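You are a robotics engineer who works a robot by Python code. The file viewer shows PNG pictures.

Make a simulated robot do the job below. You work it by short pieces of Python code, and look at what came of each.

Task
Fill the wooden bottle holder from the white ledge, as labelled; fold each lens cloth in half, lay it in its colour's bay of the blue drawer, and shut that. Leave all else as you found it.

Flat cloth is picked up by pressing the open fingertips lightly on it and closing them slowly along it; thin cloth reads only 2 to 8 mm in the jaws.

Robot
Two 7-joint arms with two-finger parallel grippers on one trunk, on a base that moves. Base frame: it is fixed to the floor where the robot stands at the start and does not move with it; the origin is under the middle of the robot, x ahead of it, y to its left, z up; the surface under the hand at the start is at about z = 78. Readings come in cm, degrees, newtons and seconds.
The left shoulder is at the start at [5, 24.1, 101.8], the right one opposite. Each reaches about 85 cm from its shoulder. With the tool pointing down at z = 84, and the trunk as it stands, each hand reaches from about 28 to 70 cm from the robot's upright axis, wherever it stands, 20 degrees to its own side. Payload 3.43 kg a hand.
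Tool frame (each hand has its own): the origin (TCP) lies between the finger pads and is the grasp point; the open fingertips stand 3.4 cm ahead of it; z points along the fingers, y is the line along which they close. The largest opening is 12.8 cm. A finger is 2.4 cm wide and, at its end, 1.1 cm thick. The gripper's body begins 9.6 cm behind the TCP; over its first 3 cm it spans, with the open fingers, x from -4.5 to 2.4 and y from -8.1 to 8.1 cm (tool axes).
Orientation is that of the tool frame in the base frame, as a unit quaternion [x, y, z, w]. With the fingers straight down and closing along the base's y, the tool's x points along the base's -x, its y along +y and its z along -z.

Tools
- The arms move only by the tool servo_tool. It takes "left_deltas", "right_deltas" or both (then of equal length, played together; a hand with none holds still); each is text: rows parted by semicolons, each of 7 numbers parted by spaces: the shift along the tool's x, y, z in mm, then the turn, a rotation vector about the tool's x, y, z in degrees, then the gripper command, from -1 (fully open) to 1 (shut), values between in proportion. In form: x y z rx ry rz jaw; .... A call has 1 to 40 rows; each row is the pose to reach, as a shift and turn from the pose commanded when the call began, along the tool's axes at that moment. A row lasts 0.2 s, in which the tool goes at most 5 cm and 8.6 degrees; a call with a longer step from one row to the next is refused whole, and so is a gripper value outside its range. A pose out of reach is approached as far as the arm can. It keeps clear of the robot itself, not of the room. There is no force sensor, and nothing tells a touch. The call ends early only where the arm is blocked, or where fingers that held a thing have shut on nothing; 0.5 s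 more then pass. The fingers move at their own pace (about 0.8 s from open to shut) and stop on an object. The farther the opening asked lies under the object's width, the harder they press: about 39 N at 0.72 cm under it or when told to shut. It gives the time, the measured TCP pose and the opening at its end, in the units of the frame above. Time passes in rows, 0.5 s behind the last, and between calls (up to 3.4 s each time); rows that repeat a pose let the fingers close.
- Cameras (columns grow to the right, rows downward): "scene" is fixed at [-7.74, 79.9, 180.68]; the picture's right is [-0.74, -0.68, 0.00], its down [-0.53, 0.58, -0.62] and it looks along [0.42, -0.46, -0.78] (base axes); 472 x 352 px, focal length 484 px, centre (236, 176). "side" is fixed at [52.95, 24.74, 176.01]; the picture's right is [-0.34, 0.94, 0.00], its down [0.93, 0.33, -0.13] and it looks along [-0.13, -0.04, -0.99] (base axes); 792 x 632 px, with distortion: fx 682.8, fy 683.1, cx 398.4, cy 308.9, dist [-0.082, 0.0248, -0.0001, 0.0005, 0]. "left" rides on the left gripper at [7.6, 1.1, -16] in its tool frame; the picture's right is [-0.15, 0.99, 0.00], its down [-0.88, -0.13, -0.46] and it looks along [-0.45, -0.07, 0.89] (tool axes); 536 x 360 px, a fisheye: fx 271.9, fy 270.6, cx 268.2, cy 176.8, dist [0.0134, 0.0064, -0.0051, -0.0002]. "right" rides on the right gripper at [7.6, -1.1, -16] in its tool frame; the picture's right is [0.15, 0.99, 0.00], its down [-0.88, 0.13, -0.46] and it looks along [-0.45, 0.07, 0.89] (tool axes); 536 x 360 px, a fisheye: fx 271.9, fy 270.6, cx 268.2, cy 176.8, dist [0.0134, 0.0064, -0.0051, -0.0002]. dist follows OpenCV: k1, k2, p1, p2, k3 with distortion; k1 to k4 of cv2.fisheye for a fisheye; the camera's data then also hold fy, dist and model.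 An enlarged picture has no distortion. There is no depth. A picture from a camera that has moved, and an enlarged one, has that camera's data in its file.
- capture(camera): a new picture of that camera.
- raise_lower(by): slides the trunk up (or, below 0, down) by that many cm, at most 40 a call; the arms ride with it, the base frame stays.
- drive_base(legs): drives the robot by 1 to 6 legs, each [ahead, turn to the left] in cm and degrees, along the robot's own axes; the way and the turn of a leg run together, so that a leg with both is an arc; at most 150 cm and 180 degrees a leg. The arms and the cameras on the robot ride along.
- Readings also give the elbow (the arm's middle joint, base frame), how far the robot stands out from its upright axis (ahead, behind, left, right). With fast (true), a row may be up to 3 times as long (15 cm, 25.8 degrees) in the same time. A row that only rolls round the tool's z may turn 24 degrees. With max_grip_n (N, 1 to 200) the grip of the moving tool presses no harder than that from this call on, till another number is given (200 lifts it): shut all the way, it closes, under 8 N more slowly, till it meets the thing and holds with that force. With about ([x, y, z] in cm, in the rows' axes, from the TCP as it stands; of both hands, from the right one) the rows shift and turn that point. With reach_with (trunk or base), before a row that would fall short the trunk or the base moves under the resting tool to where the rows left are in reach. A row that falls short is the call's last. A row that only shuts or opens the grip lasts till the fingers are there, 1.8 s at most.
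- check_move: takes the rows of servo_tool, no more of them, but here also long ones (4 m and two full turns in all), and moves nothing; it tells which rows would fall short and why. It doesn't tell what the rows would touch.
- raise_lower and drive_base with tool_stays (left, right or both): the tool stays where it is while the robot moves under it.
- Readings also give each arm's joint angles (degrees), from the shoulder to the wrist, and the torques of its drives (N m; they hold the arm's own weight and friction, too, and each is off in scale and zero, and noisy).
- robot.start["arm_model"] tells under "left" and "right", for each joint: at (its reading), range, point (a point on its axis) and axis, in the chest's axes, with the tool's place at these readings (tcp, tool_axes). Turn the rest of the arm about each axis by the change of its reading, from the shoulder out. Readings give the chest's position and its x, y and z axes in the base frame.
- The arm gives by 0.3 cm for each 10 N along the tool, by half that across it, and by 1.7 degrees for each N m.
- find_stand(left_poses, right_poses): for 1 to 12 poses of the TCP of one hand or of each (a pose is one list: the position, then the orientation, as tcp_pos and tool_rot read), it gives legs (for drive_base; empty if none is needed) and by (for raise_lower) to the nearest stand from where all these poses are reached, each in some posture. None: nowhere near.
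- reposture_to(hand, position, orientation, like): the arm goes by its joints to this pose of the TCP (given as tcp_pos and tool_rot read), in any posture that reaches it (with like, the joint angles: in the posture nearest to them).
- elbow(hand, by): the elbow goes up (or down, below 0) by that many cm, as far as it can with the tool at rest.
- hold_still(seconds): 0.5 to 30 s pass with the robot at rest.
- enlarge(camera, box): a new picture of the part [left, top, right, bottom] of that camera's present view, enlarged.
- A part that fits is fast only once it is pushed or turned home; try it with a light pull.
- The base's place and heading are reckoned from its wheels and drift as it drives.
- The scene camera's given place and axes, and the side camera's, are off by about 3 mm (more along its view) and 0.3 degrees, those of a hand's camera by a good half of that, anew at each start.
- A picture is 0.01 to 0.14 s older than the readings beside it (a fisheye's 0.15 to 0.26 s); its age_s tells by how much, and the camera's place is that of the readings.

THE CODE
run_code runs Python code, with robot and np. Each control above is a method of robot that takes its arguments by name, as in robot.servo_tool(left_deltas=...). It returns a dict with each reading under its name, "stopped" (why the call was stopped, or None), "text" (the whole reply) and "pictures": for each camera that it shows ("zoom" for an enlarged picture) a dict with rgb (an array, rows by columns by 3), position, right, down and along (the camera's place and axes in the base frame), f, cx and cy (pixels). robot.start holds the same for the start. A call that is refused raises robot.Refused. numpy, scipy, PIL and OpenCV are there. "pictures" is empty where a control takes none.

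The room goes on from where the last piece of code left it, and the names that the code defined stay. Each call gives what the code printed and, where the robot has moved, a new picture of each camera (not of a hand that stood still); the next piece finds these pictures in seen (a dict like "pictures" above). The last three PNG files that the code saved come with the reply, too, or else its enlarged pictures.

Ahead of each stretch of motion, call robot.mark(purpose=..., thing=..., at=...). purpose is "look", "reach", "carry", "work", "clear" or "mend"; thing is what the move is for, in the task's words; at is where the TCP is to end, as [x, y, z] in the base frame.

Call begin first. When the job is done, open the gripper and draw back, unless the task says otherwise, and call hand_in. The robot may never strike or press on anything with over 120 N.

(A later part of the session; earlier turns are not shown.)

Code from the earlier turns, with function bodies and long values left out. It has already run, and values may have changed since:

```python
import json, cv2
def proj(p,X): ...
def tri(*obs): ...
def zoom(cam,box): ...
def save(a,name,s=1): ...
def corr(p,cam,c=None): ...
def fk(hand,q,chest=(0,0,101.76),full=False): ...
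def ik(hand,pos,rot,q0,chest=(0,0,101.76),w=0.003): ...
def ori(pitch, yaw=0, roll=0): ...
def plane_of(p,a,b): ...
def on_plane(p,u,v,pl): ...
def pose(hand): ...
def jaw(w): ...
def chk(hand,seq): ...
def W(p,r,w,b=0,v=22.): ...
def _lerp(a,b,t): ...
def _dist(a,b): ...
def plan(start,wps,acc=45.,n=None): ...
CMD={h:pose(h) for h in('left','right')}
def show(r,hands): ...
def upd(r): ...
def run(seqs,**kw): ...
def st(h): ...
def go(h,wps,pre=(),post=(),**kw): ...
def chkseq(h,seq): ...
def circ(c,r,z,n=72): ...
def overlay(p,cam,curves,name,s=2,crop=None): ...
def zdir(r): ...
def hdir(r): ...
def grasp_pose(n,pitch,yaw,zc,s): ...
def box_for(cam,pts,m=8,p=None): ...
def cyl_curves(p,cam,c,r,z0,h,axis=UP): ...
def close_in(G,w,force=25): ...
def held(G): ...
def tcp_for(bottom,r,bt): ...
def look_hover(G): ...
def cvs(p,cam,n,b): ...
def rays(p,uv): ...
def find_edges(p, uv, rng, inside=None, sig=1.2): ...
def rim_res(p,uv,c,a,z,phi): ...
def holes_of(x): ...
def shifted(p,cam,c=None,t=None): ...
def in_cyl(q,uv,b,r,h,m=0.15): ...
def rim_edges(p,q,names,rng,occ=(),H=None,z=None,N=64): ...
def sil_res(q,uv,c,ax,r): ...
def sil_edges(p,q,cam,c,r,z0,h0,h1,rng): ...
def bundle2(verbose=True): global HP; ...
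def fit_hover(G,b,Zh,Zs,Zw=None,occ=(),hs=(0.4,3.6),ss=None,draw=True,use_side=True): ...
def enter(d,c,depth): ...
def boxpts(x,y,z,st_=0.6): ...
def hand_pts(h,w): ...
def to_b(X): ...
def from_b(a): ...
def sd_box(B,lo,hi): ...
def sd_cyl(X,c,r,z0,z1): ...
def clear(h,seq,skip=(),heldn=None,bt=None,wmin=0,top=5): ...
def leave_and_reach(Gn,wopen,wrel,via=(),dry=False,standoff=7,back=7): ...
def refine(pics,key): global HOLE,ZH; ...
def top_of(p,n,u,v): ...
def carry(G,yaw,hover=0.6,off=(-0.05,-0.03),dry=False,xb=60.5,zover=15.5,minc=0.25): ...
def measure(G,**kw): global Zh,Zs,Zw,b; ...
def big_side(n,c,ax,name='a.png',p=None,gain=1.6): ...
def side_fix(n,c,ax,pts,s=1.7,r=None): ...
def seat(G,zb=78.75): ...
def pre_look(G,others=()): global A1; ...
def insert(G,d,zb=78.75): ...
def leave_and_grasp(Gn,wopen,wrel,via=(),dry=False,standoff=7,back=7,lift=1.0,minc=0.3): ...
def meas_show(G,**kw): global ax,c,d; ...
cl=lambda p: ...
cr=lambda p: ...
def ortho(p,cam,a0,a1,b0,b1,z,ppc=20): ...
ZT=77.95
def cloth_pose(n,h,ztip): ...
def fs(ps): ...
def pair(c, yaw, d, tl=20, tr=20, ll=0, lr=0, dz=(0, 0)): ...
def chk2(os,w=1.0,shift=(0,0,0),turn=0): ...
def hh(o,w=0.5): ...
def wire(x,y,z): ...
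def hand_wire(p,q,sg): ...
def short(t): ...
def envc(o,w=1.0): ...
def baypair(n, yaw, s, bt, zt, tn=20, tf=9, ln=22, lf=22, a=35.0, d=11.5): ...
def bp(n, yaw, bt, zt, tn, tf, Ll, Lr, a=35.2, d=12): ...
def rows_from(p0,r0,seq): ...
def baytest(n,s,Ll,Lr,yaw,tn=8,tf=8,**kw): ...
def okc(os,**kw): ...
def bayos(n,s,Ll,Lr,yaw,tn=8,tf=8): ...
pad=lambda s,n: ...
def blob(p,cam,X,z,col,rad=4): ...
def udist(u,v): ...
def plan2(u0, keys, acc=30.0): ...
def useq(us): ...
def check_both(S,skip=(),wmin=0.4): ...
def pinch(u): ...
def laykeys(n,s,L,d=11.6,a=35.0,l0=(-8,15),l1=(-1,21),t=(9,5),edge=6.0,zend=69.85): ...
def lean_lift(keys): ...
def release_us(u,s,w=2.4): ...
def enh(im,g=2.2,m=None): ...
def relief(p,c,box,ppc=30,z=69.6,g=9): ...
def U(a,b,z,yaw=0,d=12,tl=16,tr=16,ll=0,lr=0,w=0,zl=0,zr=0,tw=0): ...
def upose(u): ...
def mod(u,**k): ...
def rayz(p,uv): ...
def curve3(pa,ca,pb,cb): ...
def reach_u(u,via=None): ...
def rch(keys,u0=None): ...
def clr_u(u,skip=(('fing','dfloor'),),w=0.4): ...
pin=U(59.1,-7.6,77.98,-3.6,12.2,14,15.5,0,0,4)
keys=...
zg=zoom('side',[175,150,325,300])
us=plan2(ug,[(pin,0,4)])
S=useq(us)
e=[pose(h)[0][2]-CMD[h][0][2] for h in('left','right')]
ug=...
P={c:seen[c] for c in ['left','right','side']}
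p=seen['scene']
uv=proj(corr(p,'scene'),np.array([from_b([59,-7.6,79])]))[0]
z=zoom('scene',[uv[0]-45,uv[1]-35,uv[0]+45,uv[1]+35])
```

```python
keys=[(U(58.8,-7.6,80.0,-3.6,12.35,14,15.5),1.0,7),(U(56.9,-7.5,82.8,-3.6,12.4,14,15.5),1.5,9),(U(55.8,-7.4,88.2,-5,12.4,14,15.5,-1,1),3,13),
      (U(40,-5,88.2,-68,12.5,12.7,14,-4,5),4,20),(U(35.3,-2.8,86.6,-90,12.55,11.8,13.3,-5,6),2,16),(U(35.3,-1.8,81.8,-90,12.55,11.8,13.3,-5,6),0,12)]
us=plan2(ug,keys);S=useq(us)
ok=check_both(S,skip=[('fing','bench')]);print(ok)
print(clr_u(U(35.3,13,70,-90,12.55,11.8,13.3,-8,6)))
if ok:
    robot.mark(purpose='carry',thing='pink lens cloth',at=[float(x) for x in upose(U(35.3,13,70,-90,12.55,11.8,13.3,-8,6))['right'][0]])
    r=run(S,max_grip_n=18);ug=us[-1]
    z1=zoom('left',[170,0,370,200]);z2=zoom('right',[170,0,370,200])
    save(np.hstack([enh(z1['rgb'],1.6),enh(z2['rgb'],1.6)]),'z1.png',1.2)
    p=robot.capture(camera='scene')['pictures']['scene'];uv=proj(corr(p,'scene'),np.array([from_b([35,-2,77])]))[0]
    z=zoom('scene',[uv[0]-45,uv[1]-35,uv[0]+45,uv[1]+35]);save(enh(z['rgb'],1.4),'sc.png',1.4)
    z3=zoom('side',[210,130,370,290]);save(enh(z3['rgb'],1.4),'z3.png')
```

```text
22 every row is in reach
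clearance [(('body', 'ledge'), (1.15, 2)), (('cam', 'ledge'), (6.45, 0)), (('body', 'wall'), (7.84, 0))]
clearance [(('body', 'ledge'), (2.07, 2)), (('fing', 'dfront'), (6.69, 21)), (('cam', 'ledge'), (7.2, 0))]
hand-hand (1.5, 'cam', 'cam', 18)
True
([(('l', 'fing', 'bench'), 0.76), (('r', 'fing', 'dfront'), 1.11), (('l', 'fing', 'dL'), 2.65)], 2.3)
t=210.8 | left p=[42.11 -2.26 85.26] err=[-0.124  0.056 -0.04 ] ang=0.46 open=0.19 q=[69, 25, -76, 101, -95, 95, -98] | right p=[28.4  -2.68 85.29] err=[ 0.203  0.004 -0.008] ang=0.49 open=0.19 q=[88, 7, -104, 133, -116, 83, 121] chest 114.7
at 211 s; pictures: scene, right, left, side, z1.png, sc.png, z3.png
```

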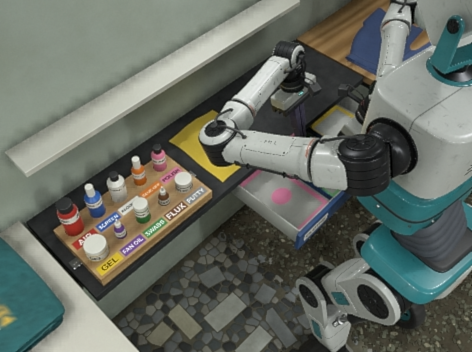

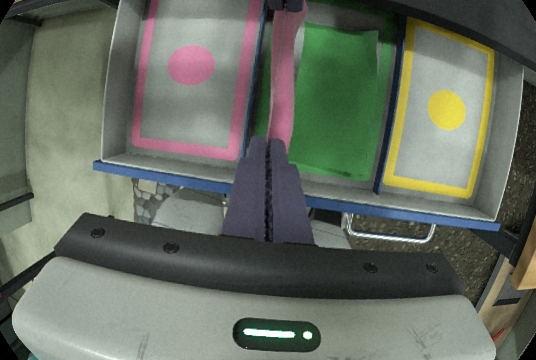

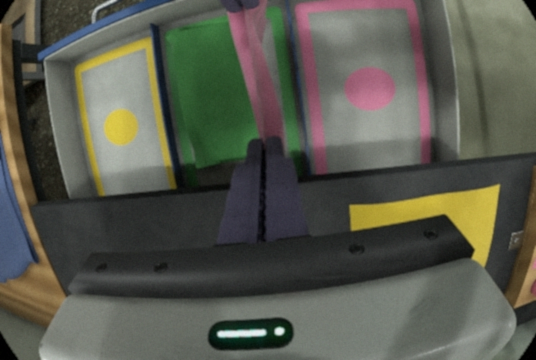

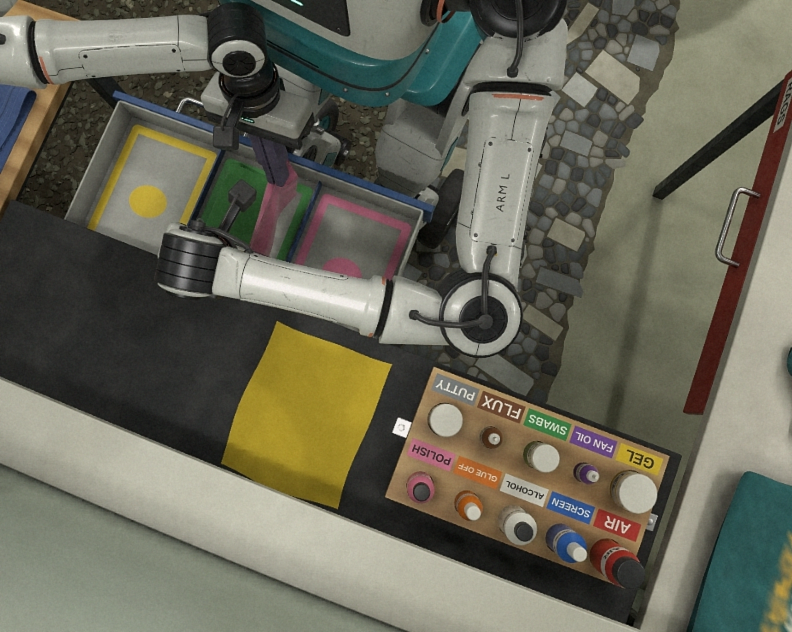

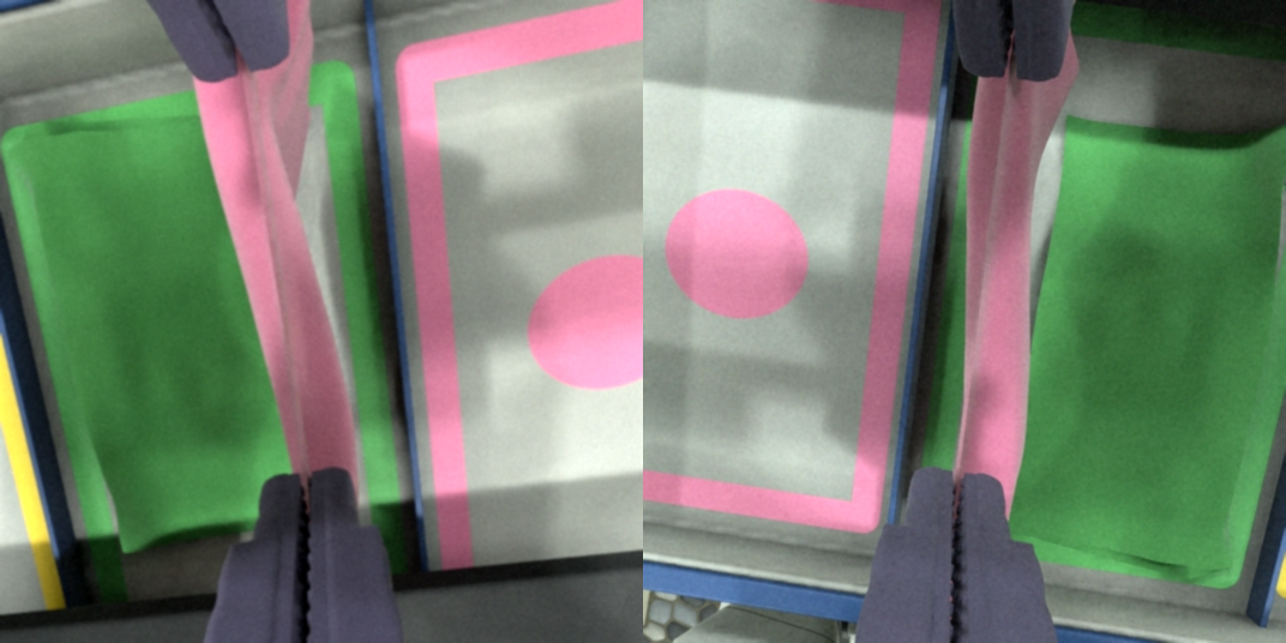

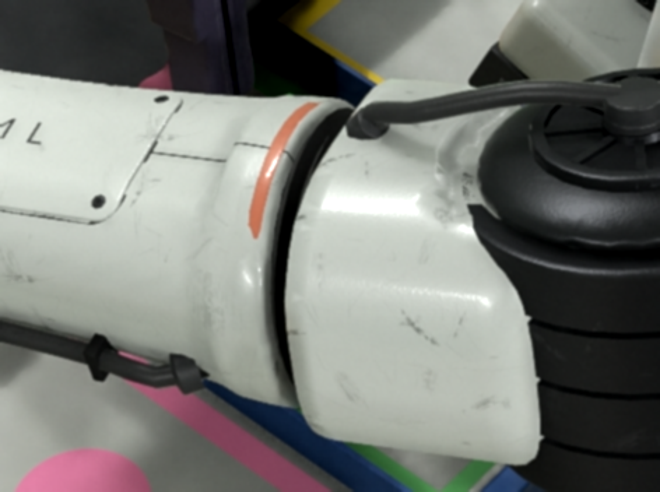

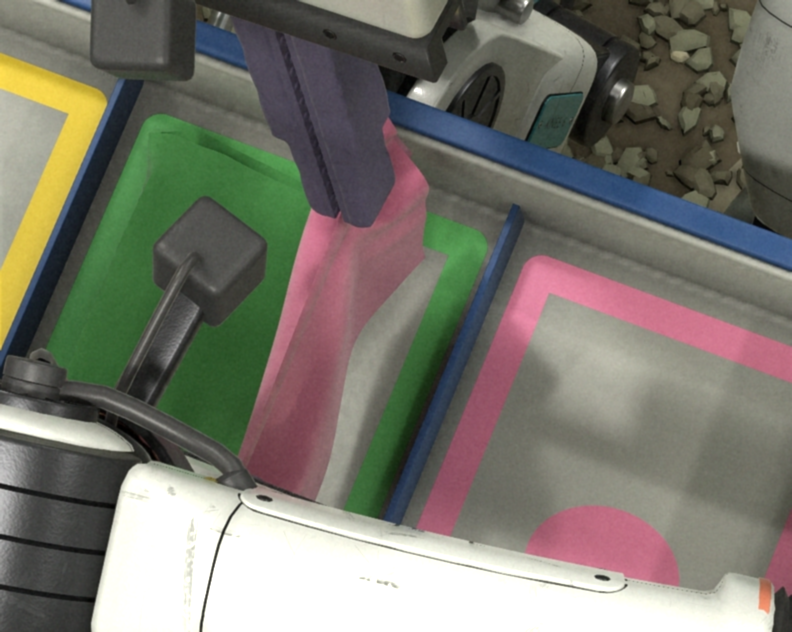

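```python
A,B,C=corr(z1,'left'),corr(z2,'right'),corr(z3,'side')
cl=np.array([(313,40),(310,90),(303,150),(297,195),(318,270),(340,350),(355,440),(358,500)])/1.2
cs=np.array([(428,190),(425,258),(390,300),(352,345),(340,420),(320,495)])
print('+b layer');curve3(C,cs,A,cl)
cr=(np.array([(978,80),(970,150),(966,250),(965,350),(958,460)])-[643,0])/1.2
print('+b layer L-R');curve3(A,cl,B,cr)
cl2=np.array([(195,80),(208,150),(230,240),(255,330),(275,410),(288,470)])/1.2
cr2=(np.array([(1078,70),(1055,120),(1035,180),(1030,260),(1030,360),(1024,440),(1012,520)])-[643,0])/1.2
print('-b layer L-R');curve3(A,cl2,B,cr2)
z4=zoom('side',[250,150,320,220]);save(enh(z4['rgb'],2.0),'z3.png')
z5=zoom('left',[205,0,295,90]);z6=zoom('right',[245,0,335,90]);save(np.hstack([enh(z5['rgb'],2),enh(z6['rgb'],2)]),'z1.png',1.2)
```

```text
+b layer
[428 190] []
[425 258] [array([27.8, -1.5, 69.9])]
[390 300] [array([30. , -2.1, 70.1])]
[352 345] [array([33.2, -1.6, 75. ])]
[340 420] [array([35.9, -1.3, 73.4])]
[320 495] [array([38.9, -1.1, 72.6])]
+b layer L-R
[261.  33.] []
[258.  75.] []
[252. 125.] []
[248. 162.] [array([32. , -1.6, 76.4])]
[265. 225.] [array([34.2, -1.4, 74.9])]
[283. 292.] [array([37. , -1. , 74.5])]
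[296. 367.] [array([40.2, -0.8, 76. ])]
[298. 417.] [array([42.2, -0.8, 77.3])]
-b layer L-R
[162.  67.] [array([29. , -4. , 78.5])]
[173. 125.] [array([30.7, -4. , 78.2])]
[192. 200.] [array([33.3, -3.8, 77.8])]
[212. 275.] [array([36.1, -3.4, 78. ])]
[229. 342.] [array([38.7, -3.1, 78.3])]
[240. 392.] [array([40.9, -3.2, 76.8])]
at 211 s; pictures: z3.png, z1.png
```

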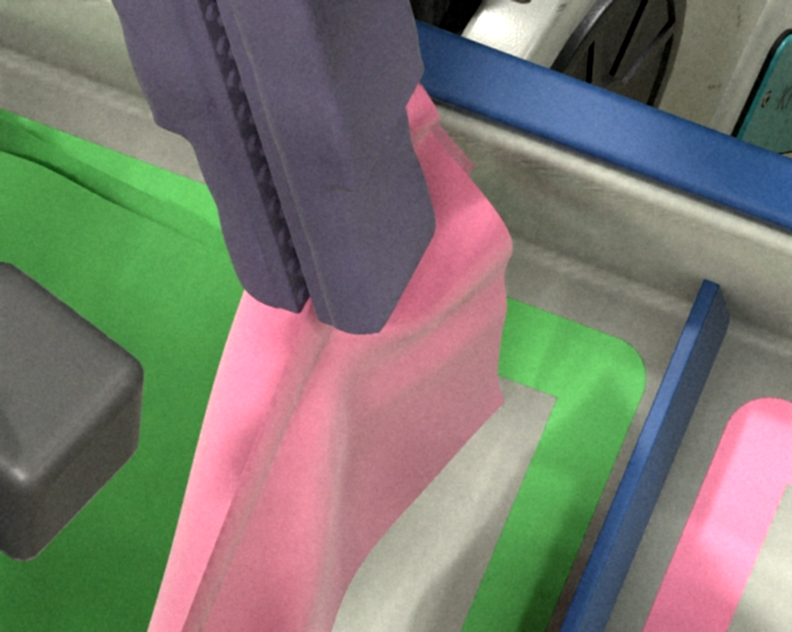

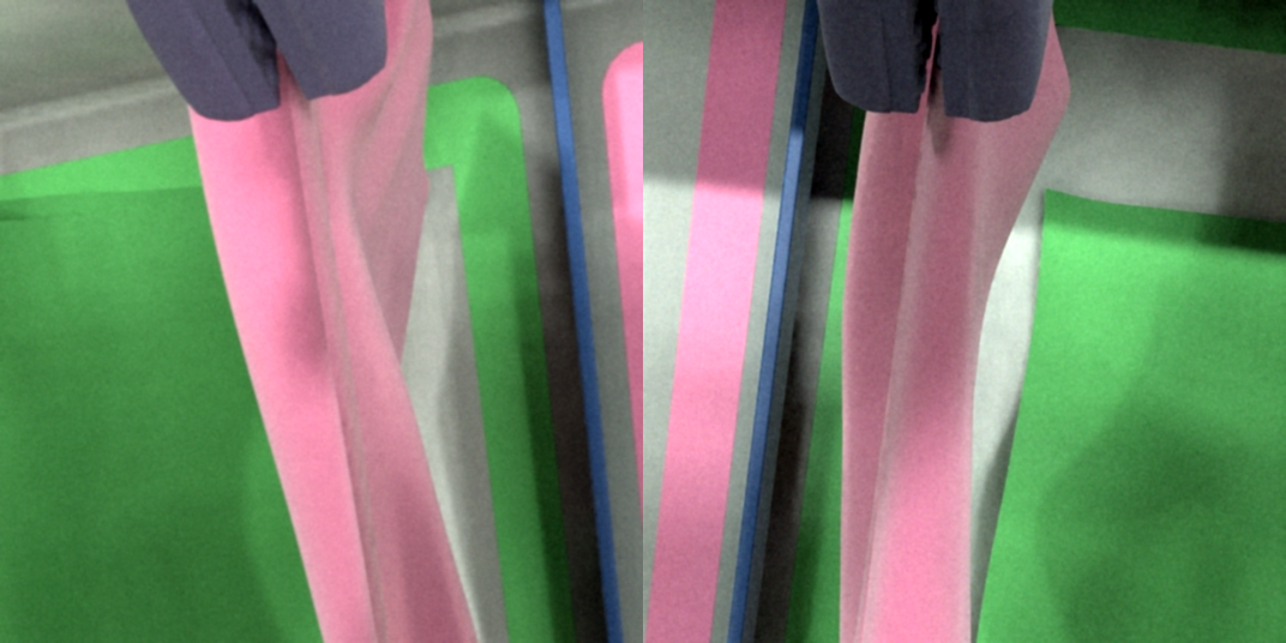

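```python
print(tri((corr(z4,'side'),502,405),(corr(z5,'left'),428/1.2,200/1.2)))
k=lambda b,z,ll,lr:U(35.3,b,z,-90,12.5,11.8,13.3,ll,lr)
keys=[(k(-0.6,80.0,-5,6),1.5,9),(k(5.0,77.6,-5,6),2,9),(k(10.0,73.4,-5,6),2,6),(k(13.1,69.95,-5,6),0,4)]
lean_lift(keys[-1:])
us=plan2(ug,keys);S=useq(us)
ok=check_both(S,skip=[('fing','dfloor')]);print(ok)
if ok:
    r=run(S,max_grip_n=18);ug=us[-1]
    z1=zoom('left',[150,0,350,200]);z2=zoom('right',[190,0,390,200])
    save(np.hstack([enh(z1['rgb'],1.6),enh(z2['rgb'],1.6)]),'z1.png',1.2)
    z3=zoom('side',[280,160,440,320]);save(enh(z3['rgb'],1.4),'z3.png')
```

```text
(array([27.886, -1.965, 70.13 ]), [0.08, 0.08])
17 every row is in reach
clearance [(('fing', 'bench'), (0.81, 16)), (('fing', 'dL'), (2.85, 16)), (('body', 'bench'), (3.89, 16))]
clearance [(('fing', 'dfront'), (1.15, 16)), (('fing', 'dL'), (3.69, 16)), (('fing', 'div2'), (5.07, 6))]
hand-hand (1.5, 'cam', 'cam', 0)
True
t=216.2 | left p=[42.39 12.63 73.51] err=[-0.103  0.048 -0.053] ang=0.36 open=0.19 q=[55, 49, -80, 106, -103, 81, -116] | right p=[28.7  12.24 73.67] err=[0.194 0.027 0.086] ang=0.42 open=0.19 q=[49, -14, -100, 96, -144, 93, 102] chest 114.74
at 216 s; pictures: scene, right, left, side, z1.png, z3.png
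```

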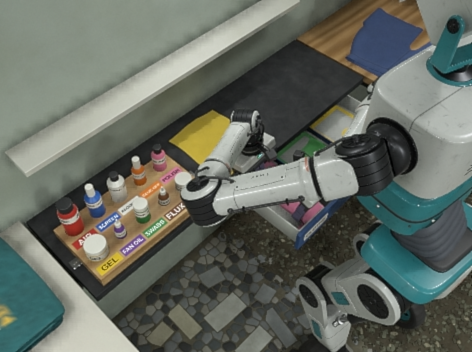

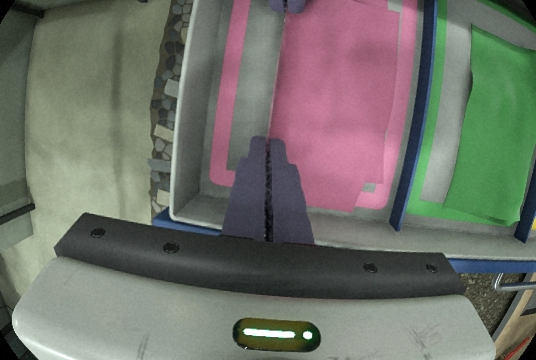

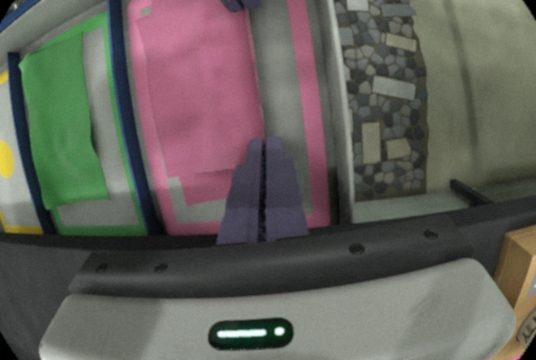

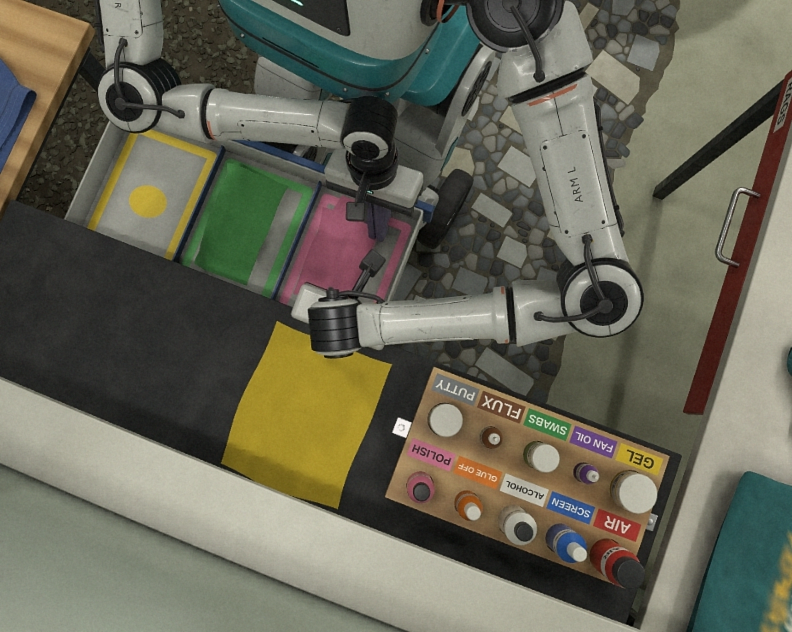

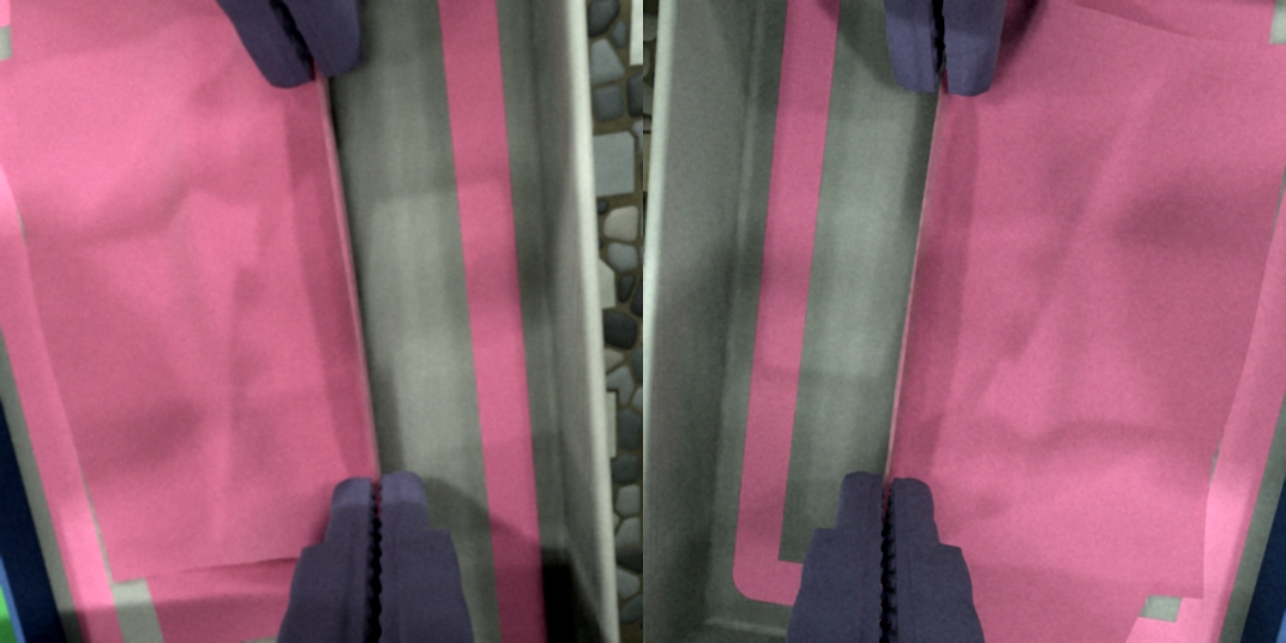

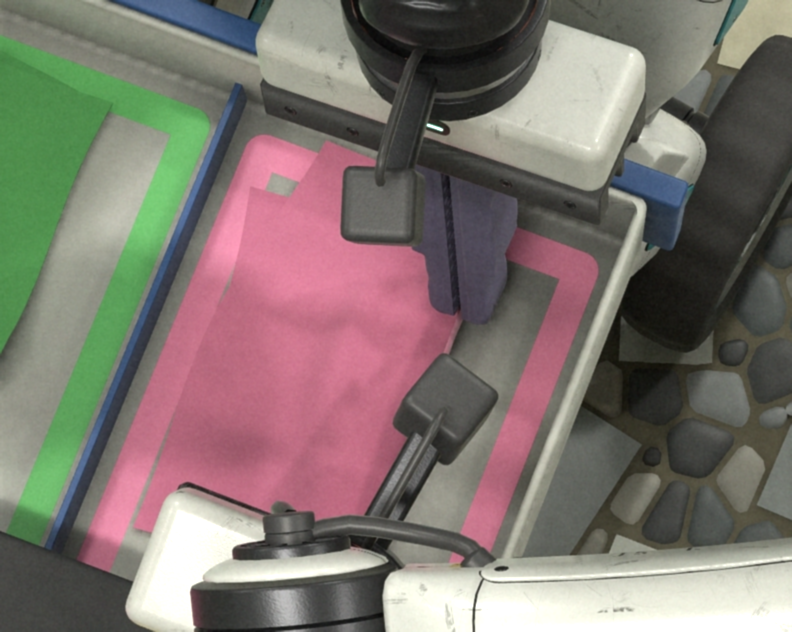

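```python
zl=zoom('left',[110,0,330,220]);zr=zoom('right',[200,0,420,220])
ims=[enh(ortho(p,c,23,47,0,20,69.5,24),2.2) for p,c in((zl,'left'),(zr,'right'),(z3,'side'))]
save(np.hstack(ims),'o.png')
```

```text
at 216 s; pictures: o.png
```

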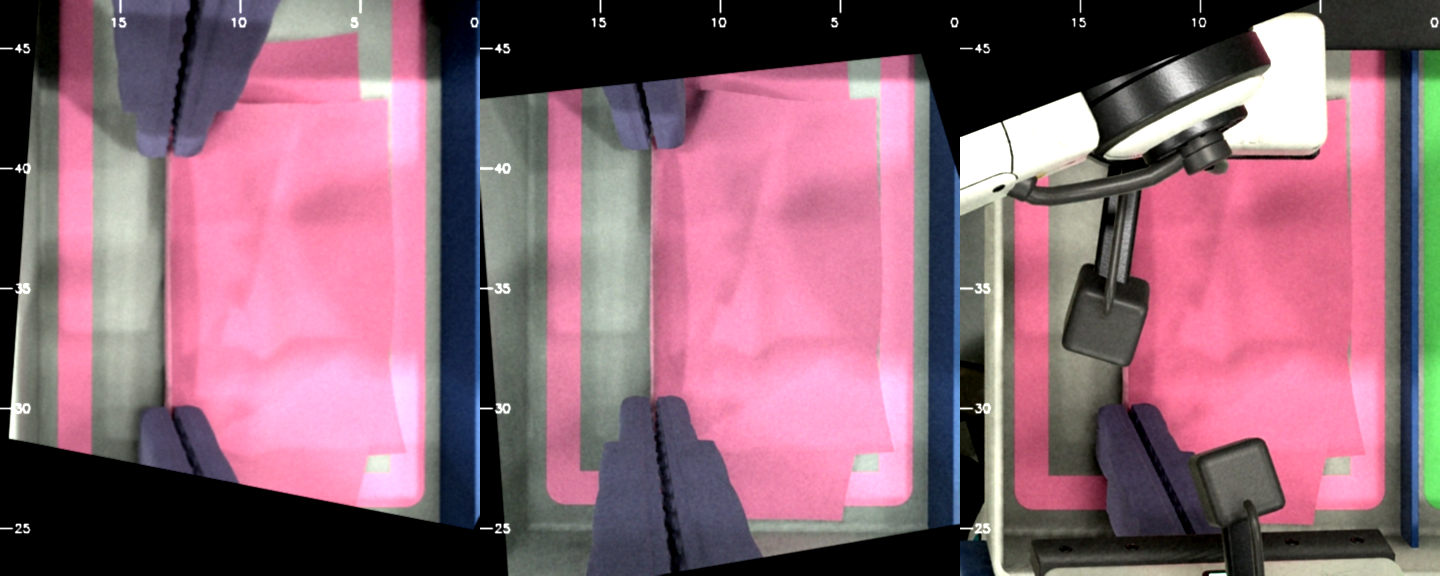

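```python
za=zoom('right',[265,0,405,140]);zb=zoom('right',[280,90,410,220]);zc=zoom('left',[140,100,270,230])
def hp(im,s=25,g=7):
    x=cv2.GaussianBlur(im.astype(np.float32).mean(2),(0,0),1.6);return np.repeat(np.clip(128+g*(x-cv2.GaussianBlur(x,(0,0),s)),0,255)[...,None],3,2)
save(np.hstack([hp(za['rgb']),hp(zb['rgb']),hp(zc['rgb'])]),'z1.png')
zy=zoom('side',[215,310,400,515]);save(hp(ortho(zy,'side',46,72,3,25,ZT,36),40,9),'y.png')
```

```text
at 216 s; pictures: z1.png, y.png
```

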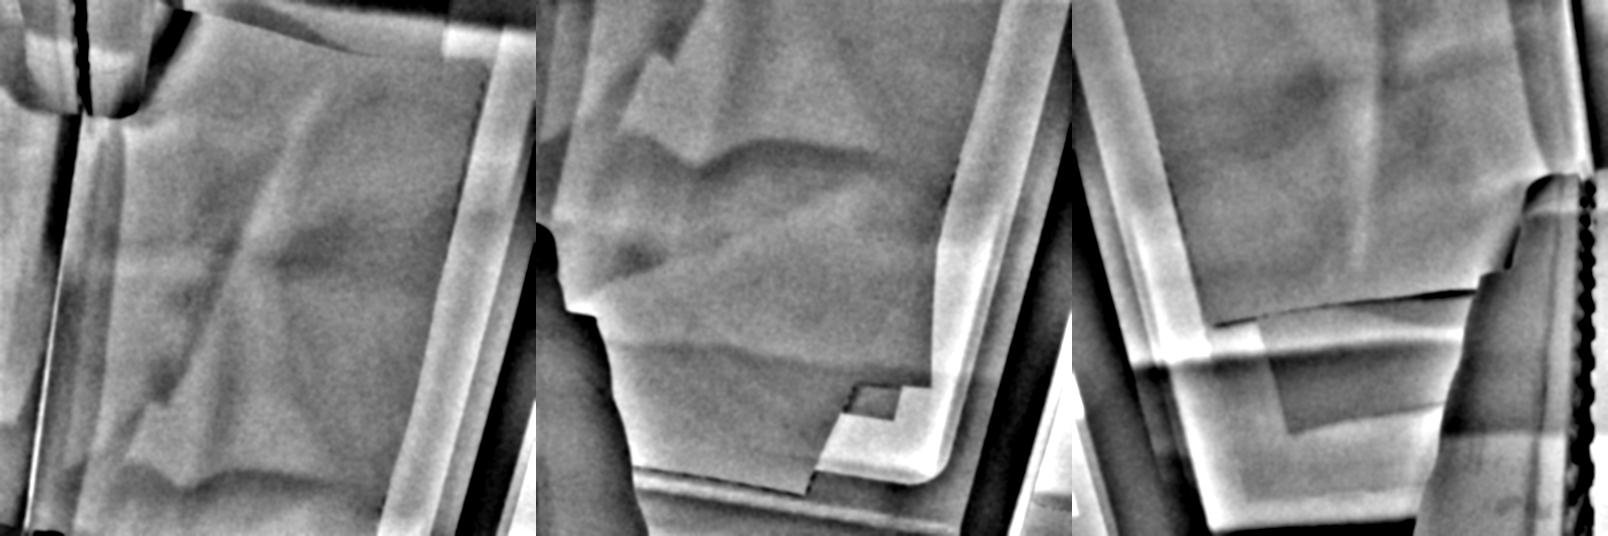

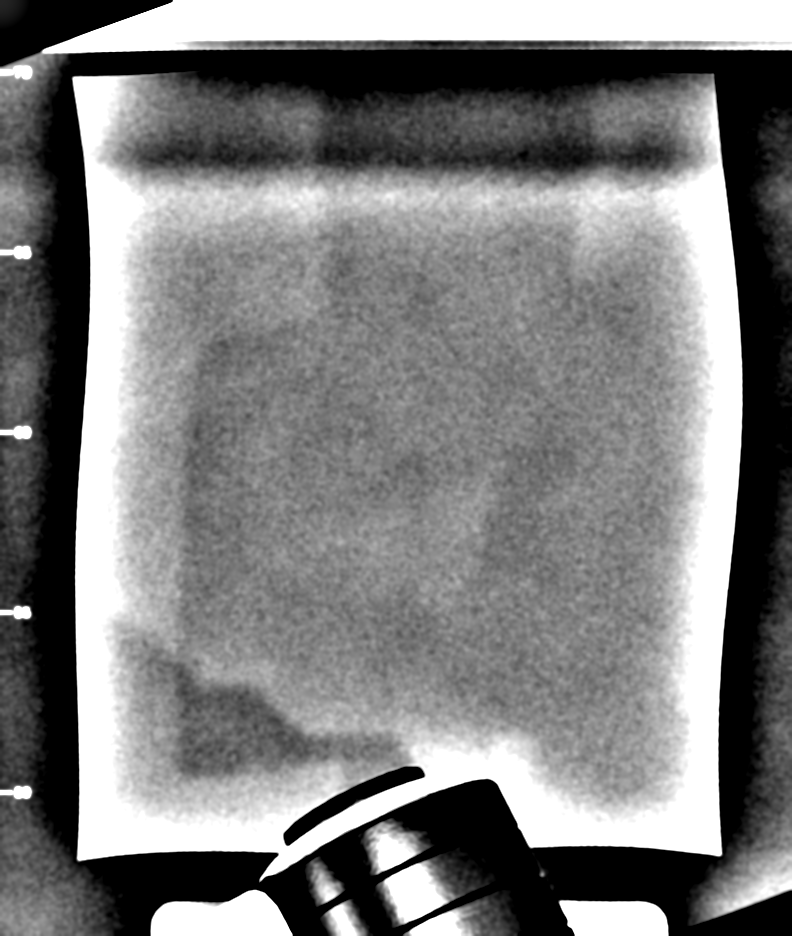

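```python
a_=mod(ug,w=1.4,b=ug[1]+0.2);b_=mod(ug,w=2.2,b=ug[1]+0.7,z=ug[2]+0.15);c_=mod(ug,w=2.2,b=ug[1]+1.3,z=ug[2]+0.7)
up1=mod(c_,z=74.0,b=ug[1]+1.3,lr=8)
us=[a_,a_,b_,c_]+plan2(c_,[(up1,0,10)]);S=useq(us)
ok=check_both(S,skip=[('fing','dfloor')]);print(ok)
def baypics(b0,b1,boxes=None,zz=69.5,g=2.0):
    ims=[]
    for c in('left','right','side'):
        p=robot.capture(camera=c)['pictures'][c]
        X=np.array([from_b([a,b,zz]) for a in(24,35,47) for b in(b0,b1)]);uv=proj(corr(p,c),X);H,Wd=p['rgb'].shape[:2]
        lo=np.maximum(uv.min(0),0);hi=np.minimum(uv.max(0),[Wd,H]);z=zoom(c,[lo[0],lo[1],hi[0],hi[1]]);ZZ[c]=z
        ims.append(enh(ortho(z,c,23,47.5,b0,b1,zz,24),g))
    save(np.hstack(ims),'o.png')
ZZ={}
if ok:
    robot.mark(purpose='clear',thing='pink lens cloth',at=[float(x) for x in S['right'][-1][0]])
    r=run(S,max_grip_n=18);ug=us[-1]
    baypics(0,20)
```

```text
8 every row is in reach
clearance [(('fing', 'dL'), (0.71, 3)), (('fing', 'bench'), (0.8, 0)), (('body', 'bench'), (3.89, 0))]
clearance [(('fing', 'dfront'), (1.14, 0)), (('fing', 'dL'), (1.5, 3)), (('body', 'dfront'), (6.08, 0))]
hand-hand (1.5, 'cam', 'cam', 0)
True
t=218.8 | left p=[42.55 13.9  77.57] err=[ 0.032  0.018 -0.043] ang=0.21 open=2.18 q=[58, 53, -78, 111, -100, 84, -116] | right p=[28.61 13.47 77.63] err=[0.081 0.072 0.01 ] ang=0.15 open=2.18 q=[42, -15, -91, 100, -150, 101, 95] chest 114.69
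at 219 s; pictures: scene, right, left, side, o.png
```

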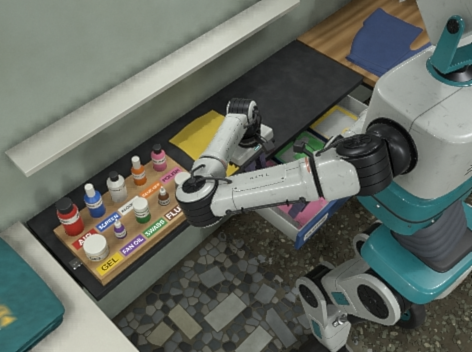

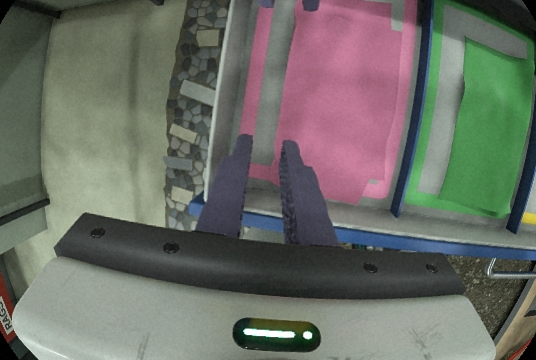

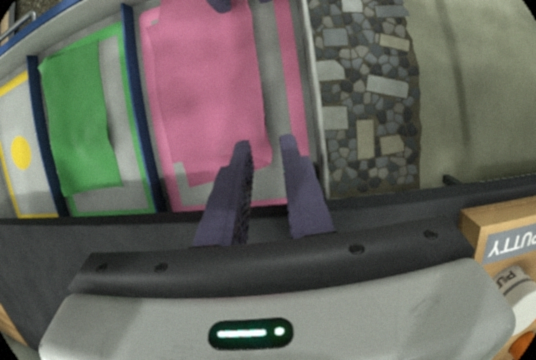

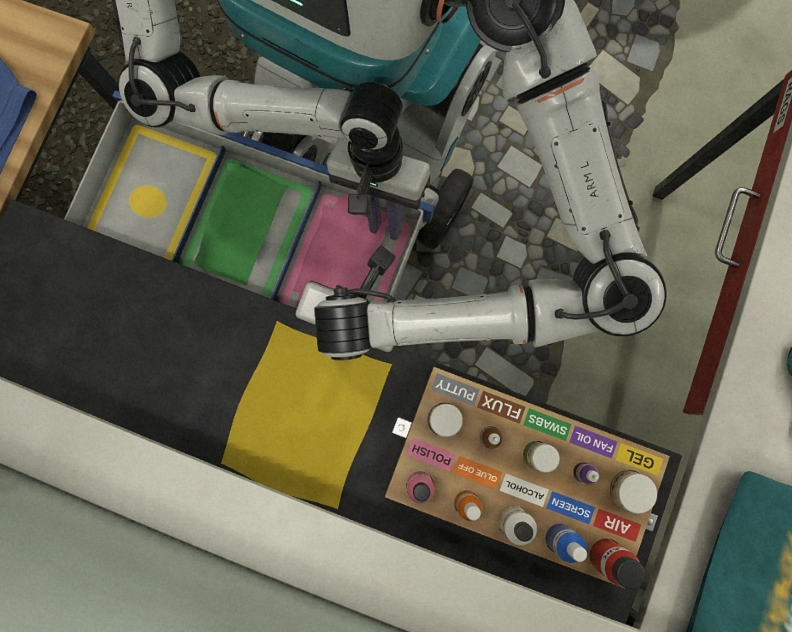

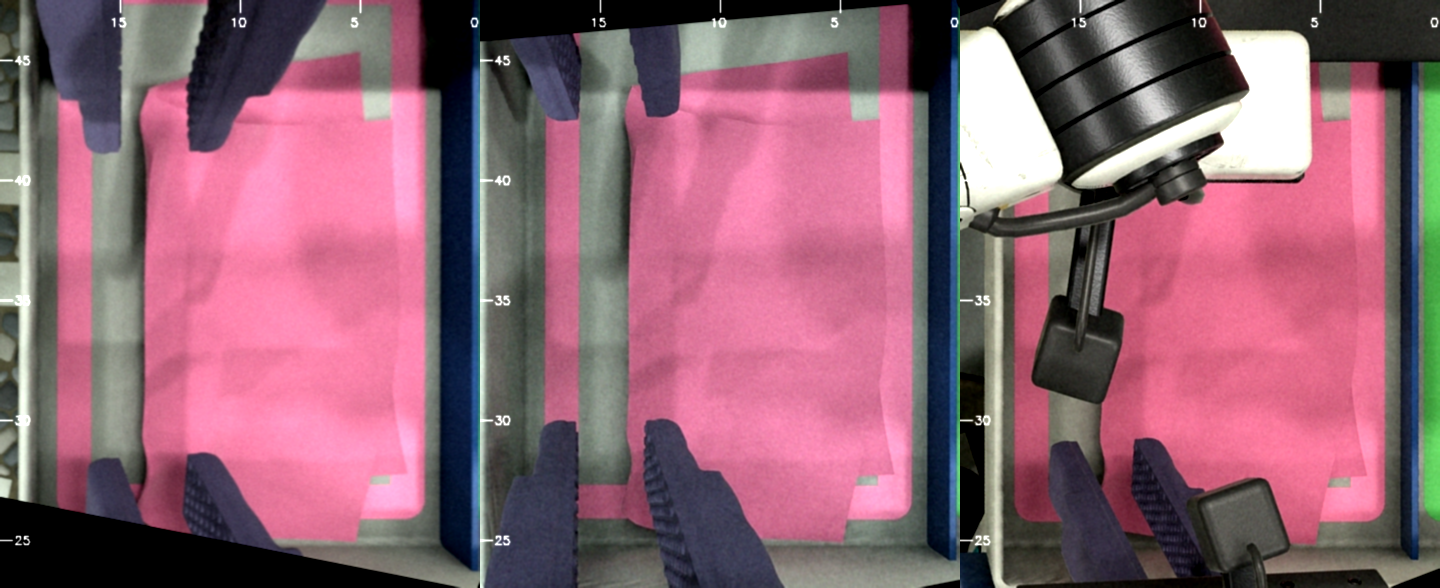

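```python
t0=U(34.7,8.0,69.8,-90,13,5,6,-8,9,0,0,0,-2);lean_lift([(t0,0,0)])
t1=mod(t0,a=35.94,b=8.12,yaw=-78.5)
us=plan2(ug,[(mod(t0,z=72.6,b=8.6,w=0.3),1.5,9),(t0,0,4)]);S=useq(us)
ok=check_both(S,skip=[('fing','dfloor')]);print(ok,clr_u(t1),rch([mod(t0,z=73),t0,t1])[:200])
if ok:
    robot.mark(purpose='mend',thing='pink lens cloth',at=[float(x) for x in upose(t1)['right'][0]])
    r=run(S,max_grip_n=18);ug=us[-1]
```

```text
8 every row is in reach
clearance [(('fing', 'bench'), (1.65, 0)), (('fing', 'dL'), (1.81, 0)), (('body', 'bench'), (3.82, 7))]
clearance [(('fing', 'dfront'), (0.94, 7)), (('fing', 'dL'), (1.89, 0)), (('fing', 'div2'), (3.91, 7))]
hand-hand (1.8, 'cam', 'cam', 0)
True ([(('l', 'fing', 'bench'), 0.96), (('r', 'fing', 'dfront'), 2.32), (('r', 'fing', 'div2'), 2.56)], 3.0) every row is in reach
t=220.8 | left p=[41.65  7.69 73.38] err=[-0.016  0.023 -0.033] ang=0.20 open=0.00 q=[54, 45, -81, 111, -113, 77, -108] | right p=[28.02  6.94 73.42] err=[ 0.056 -0.012 -0.017] ang=0.13 open=0.00 q=[46, -1, -94, 107, -140, 91, 98] chest 114.79
at 221 s; pictures: scene, right, left, side
```

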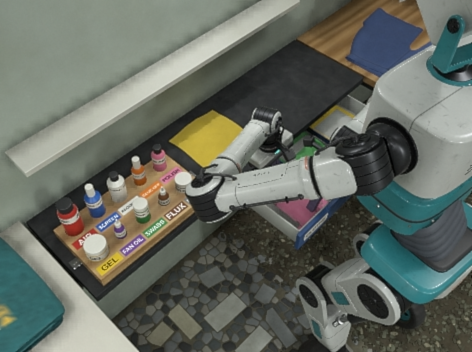

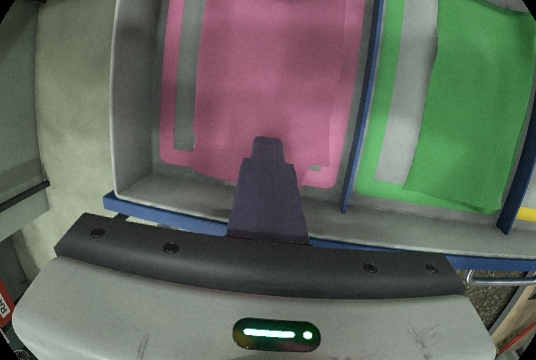

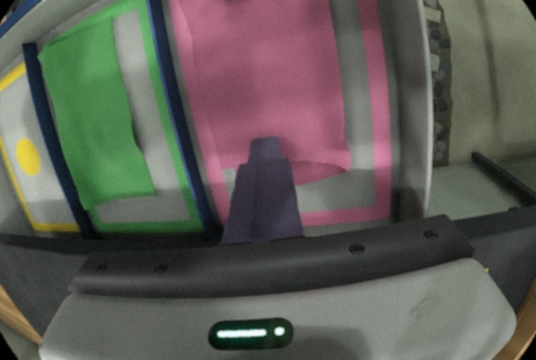

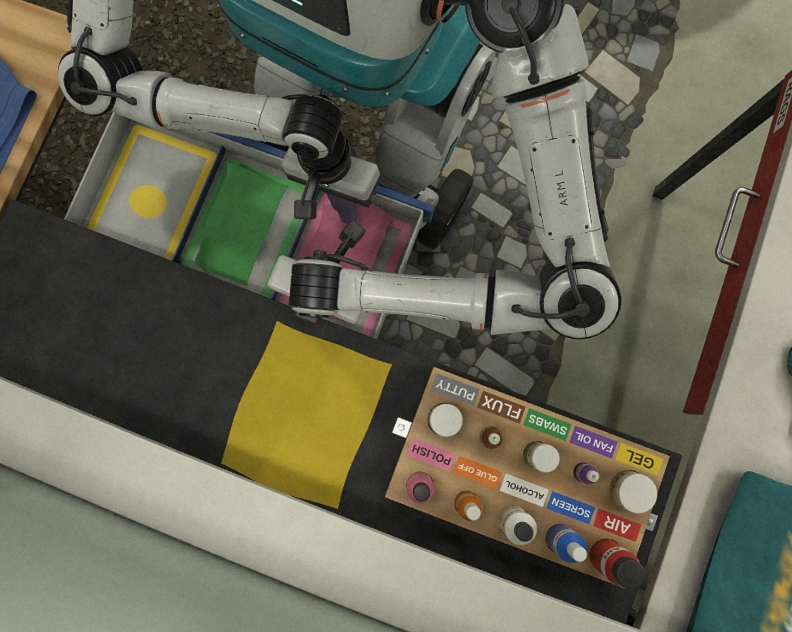

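```python
u=mod(ug,z=69.55);r=run(useq([u]),max_grip_n=18);ug=u
```

```text
t=221.4 | left p=[41.66  7.71 73.17] err=[-0.006  0.043  0.007] ang=0.20 open=0.00 q=[54, 45, -81, 111, -113, 77, -108] | right p=[28.01  6.95 73.17] err=[ 0.046 -0.002 -0.017] ang=0.13 open=0.00 q=[46, -1, -94, 106, -140, 90, 98] chest 114.79
at 221 s; pictures: scene, side
```

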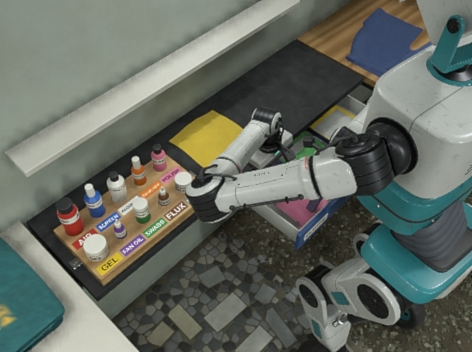

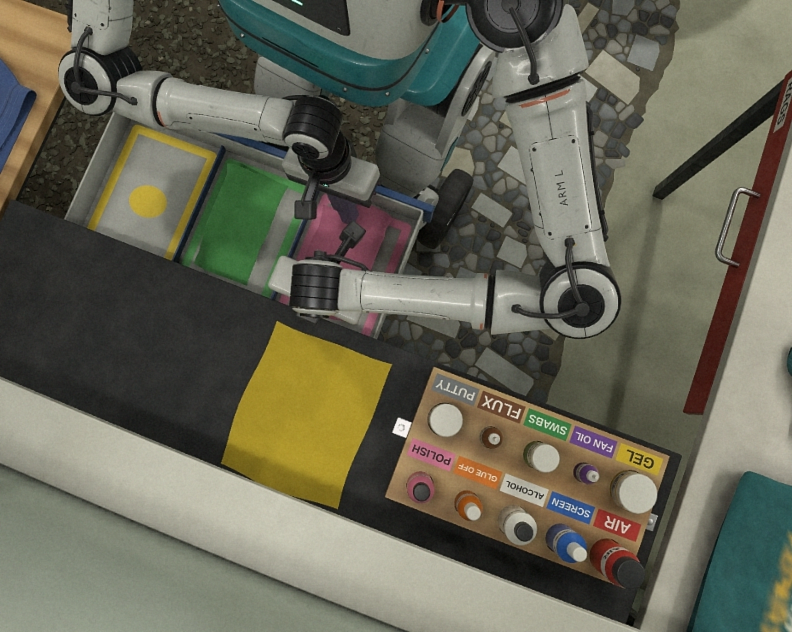

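```python
ta=mod(ug,z=69.42,zr=ug[11]-0.04)
def strk(f): 
    th=np.radians(11.5*f);return mod(ta,a=34.7+6.2*np.sin(th),b=14.2-6.2*np.cos(th),yaw=-90+11.5*f)
us=[ta,ta]+plan2(ta,[(strk(0.45),0,2.5)]);r=run(useq(us),max_grip_n=18);ug=us[-1]
baypics(0,20)
```

```text
t=223.6 | left p=[42.17  8.24 73.14] err=[ 0.002 -0.056  0.107] ang=0.39 open=0.00 q=[53, 46, -81, 111, -114, 76, -104] | right p=[28.61  6.39 73.14] err=[0.024 0.043 0.123] ang=0.27 open=0.00 q=[48, 1, -94, 106, -138, 89, 93] chest 114.79
at 224 s; pictures: scene, right, left, side, o.png
```

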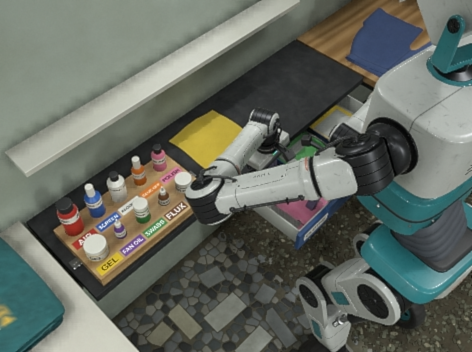

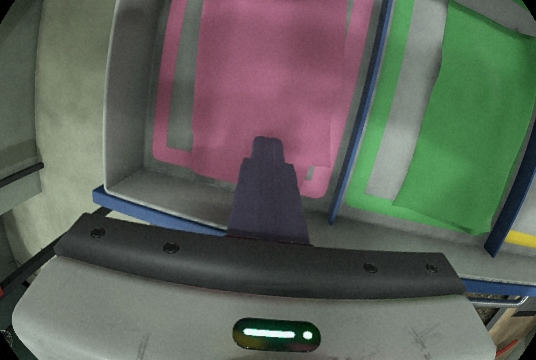

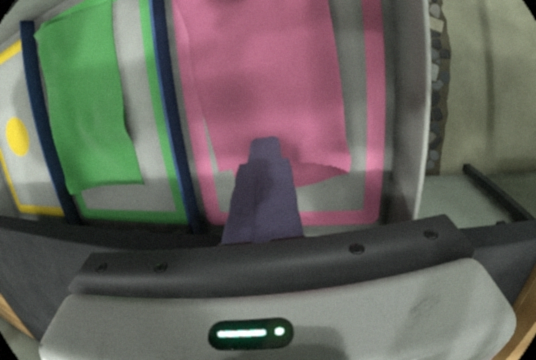

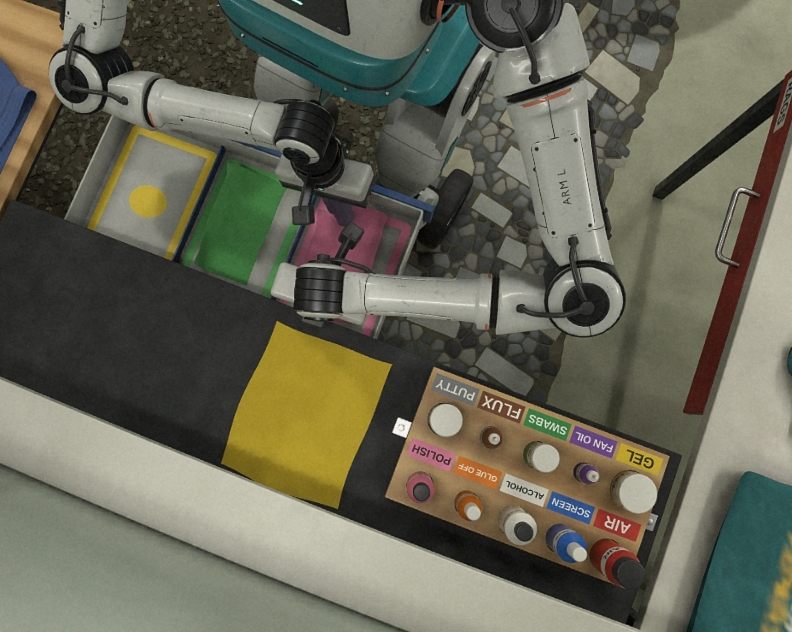

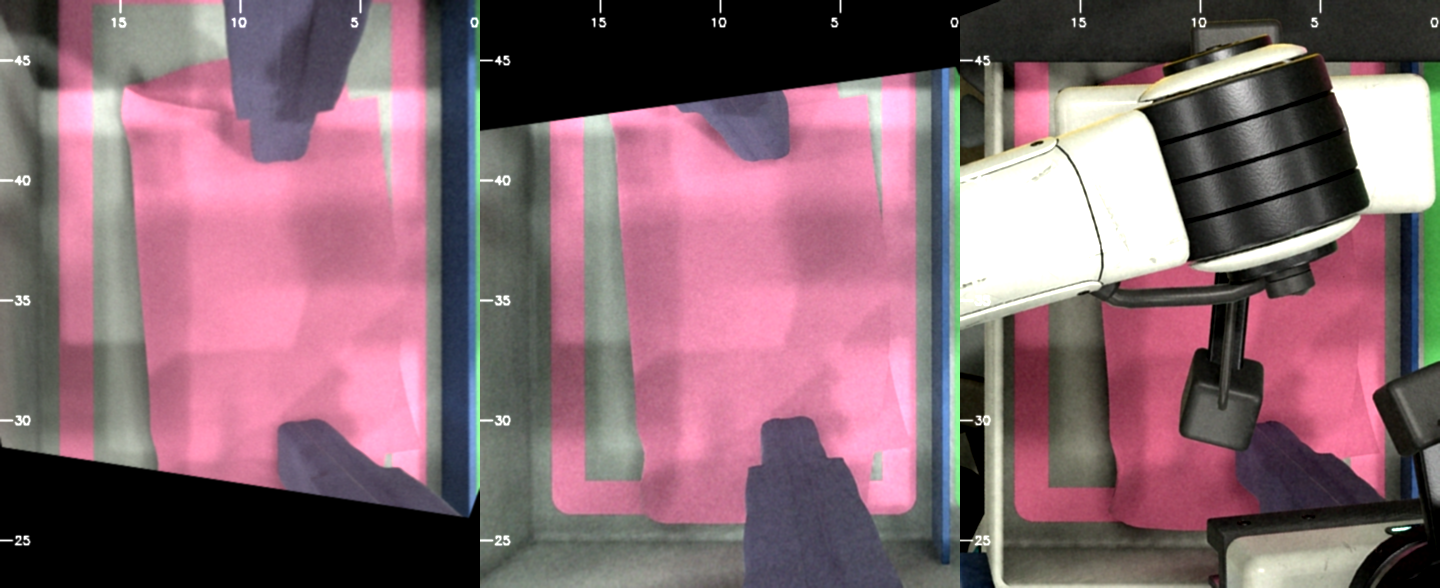

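```python
u1=mod(ug,a=ug[0]+0.35,b=ug[1]+1.15,yaw=-90)
u2=mod(u1,z=71.2)
us=plan2(ug,[(u1,0,3),(u2,0,7)]);S=useq(us)
ok=check_both(S,skip=[('fing','dfloor')]);print(ok)
if ok:
    r=run(S,max_grip_n=18);ug=us[-1]
    baypics(0,20,g=2.4)
```

```text
9 every row is in reach
clearance [(('fing', 'bench'), (1.1, 5)), (('body', 'bench'), (3.41, 2)), (('fing', 'div2'), (5.39, 0))]
clearance [(('fing', 'dfront'), (1.6, 0)), (('fing', 'div2'), (3.15, 0)), (('body', 'dfront'), (5.59, 2))]
hand-hand (3.0, 'body', 'cam', 0)
True
t=225.7 | left p=[42.56  8.87 74.84] err=[-0.038  0.045  0.027] ang=0.32 open=0.00 q=[55, 47, -80, 112, -110, 78, -110] | right p=[28.96  8.12 74.82] err=[0.064 0.011 0.023] ang=0.29 open=0.00 q=[48, -3, -92, 105, -138, 92, 98] chest 114.79
at 226 s; pictures: scene, right, left, side, o.png
```

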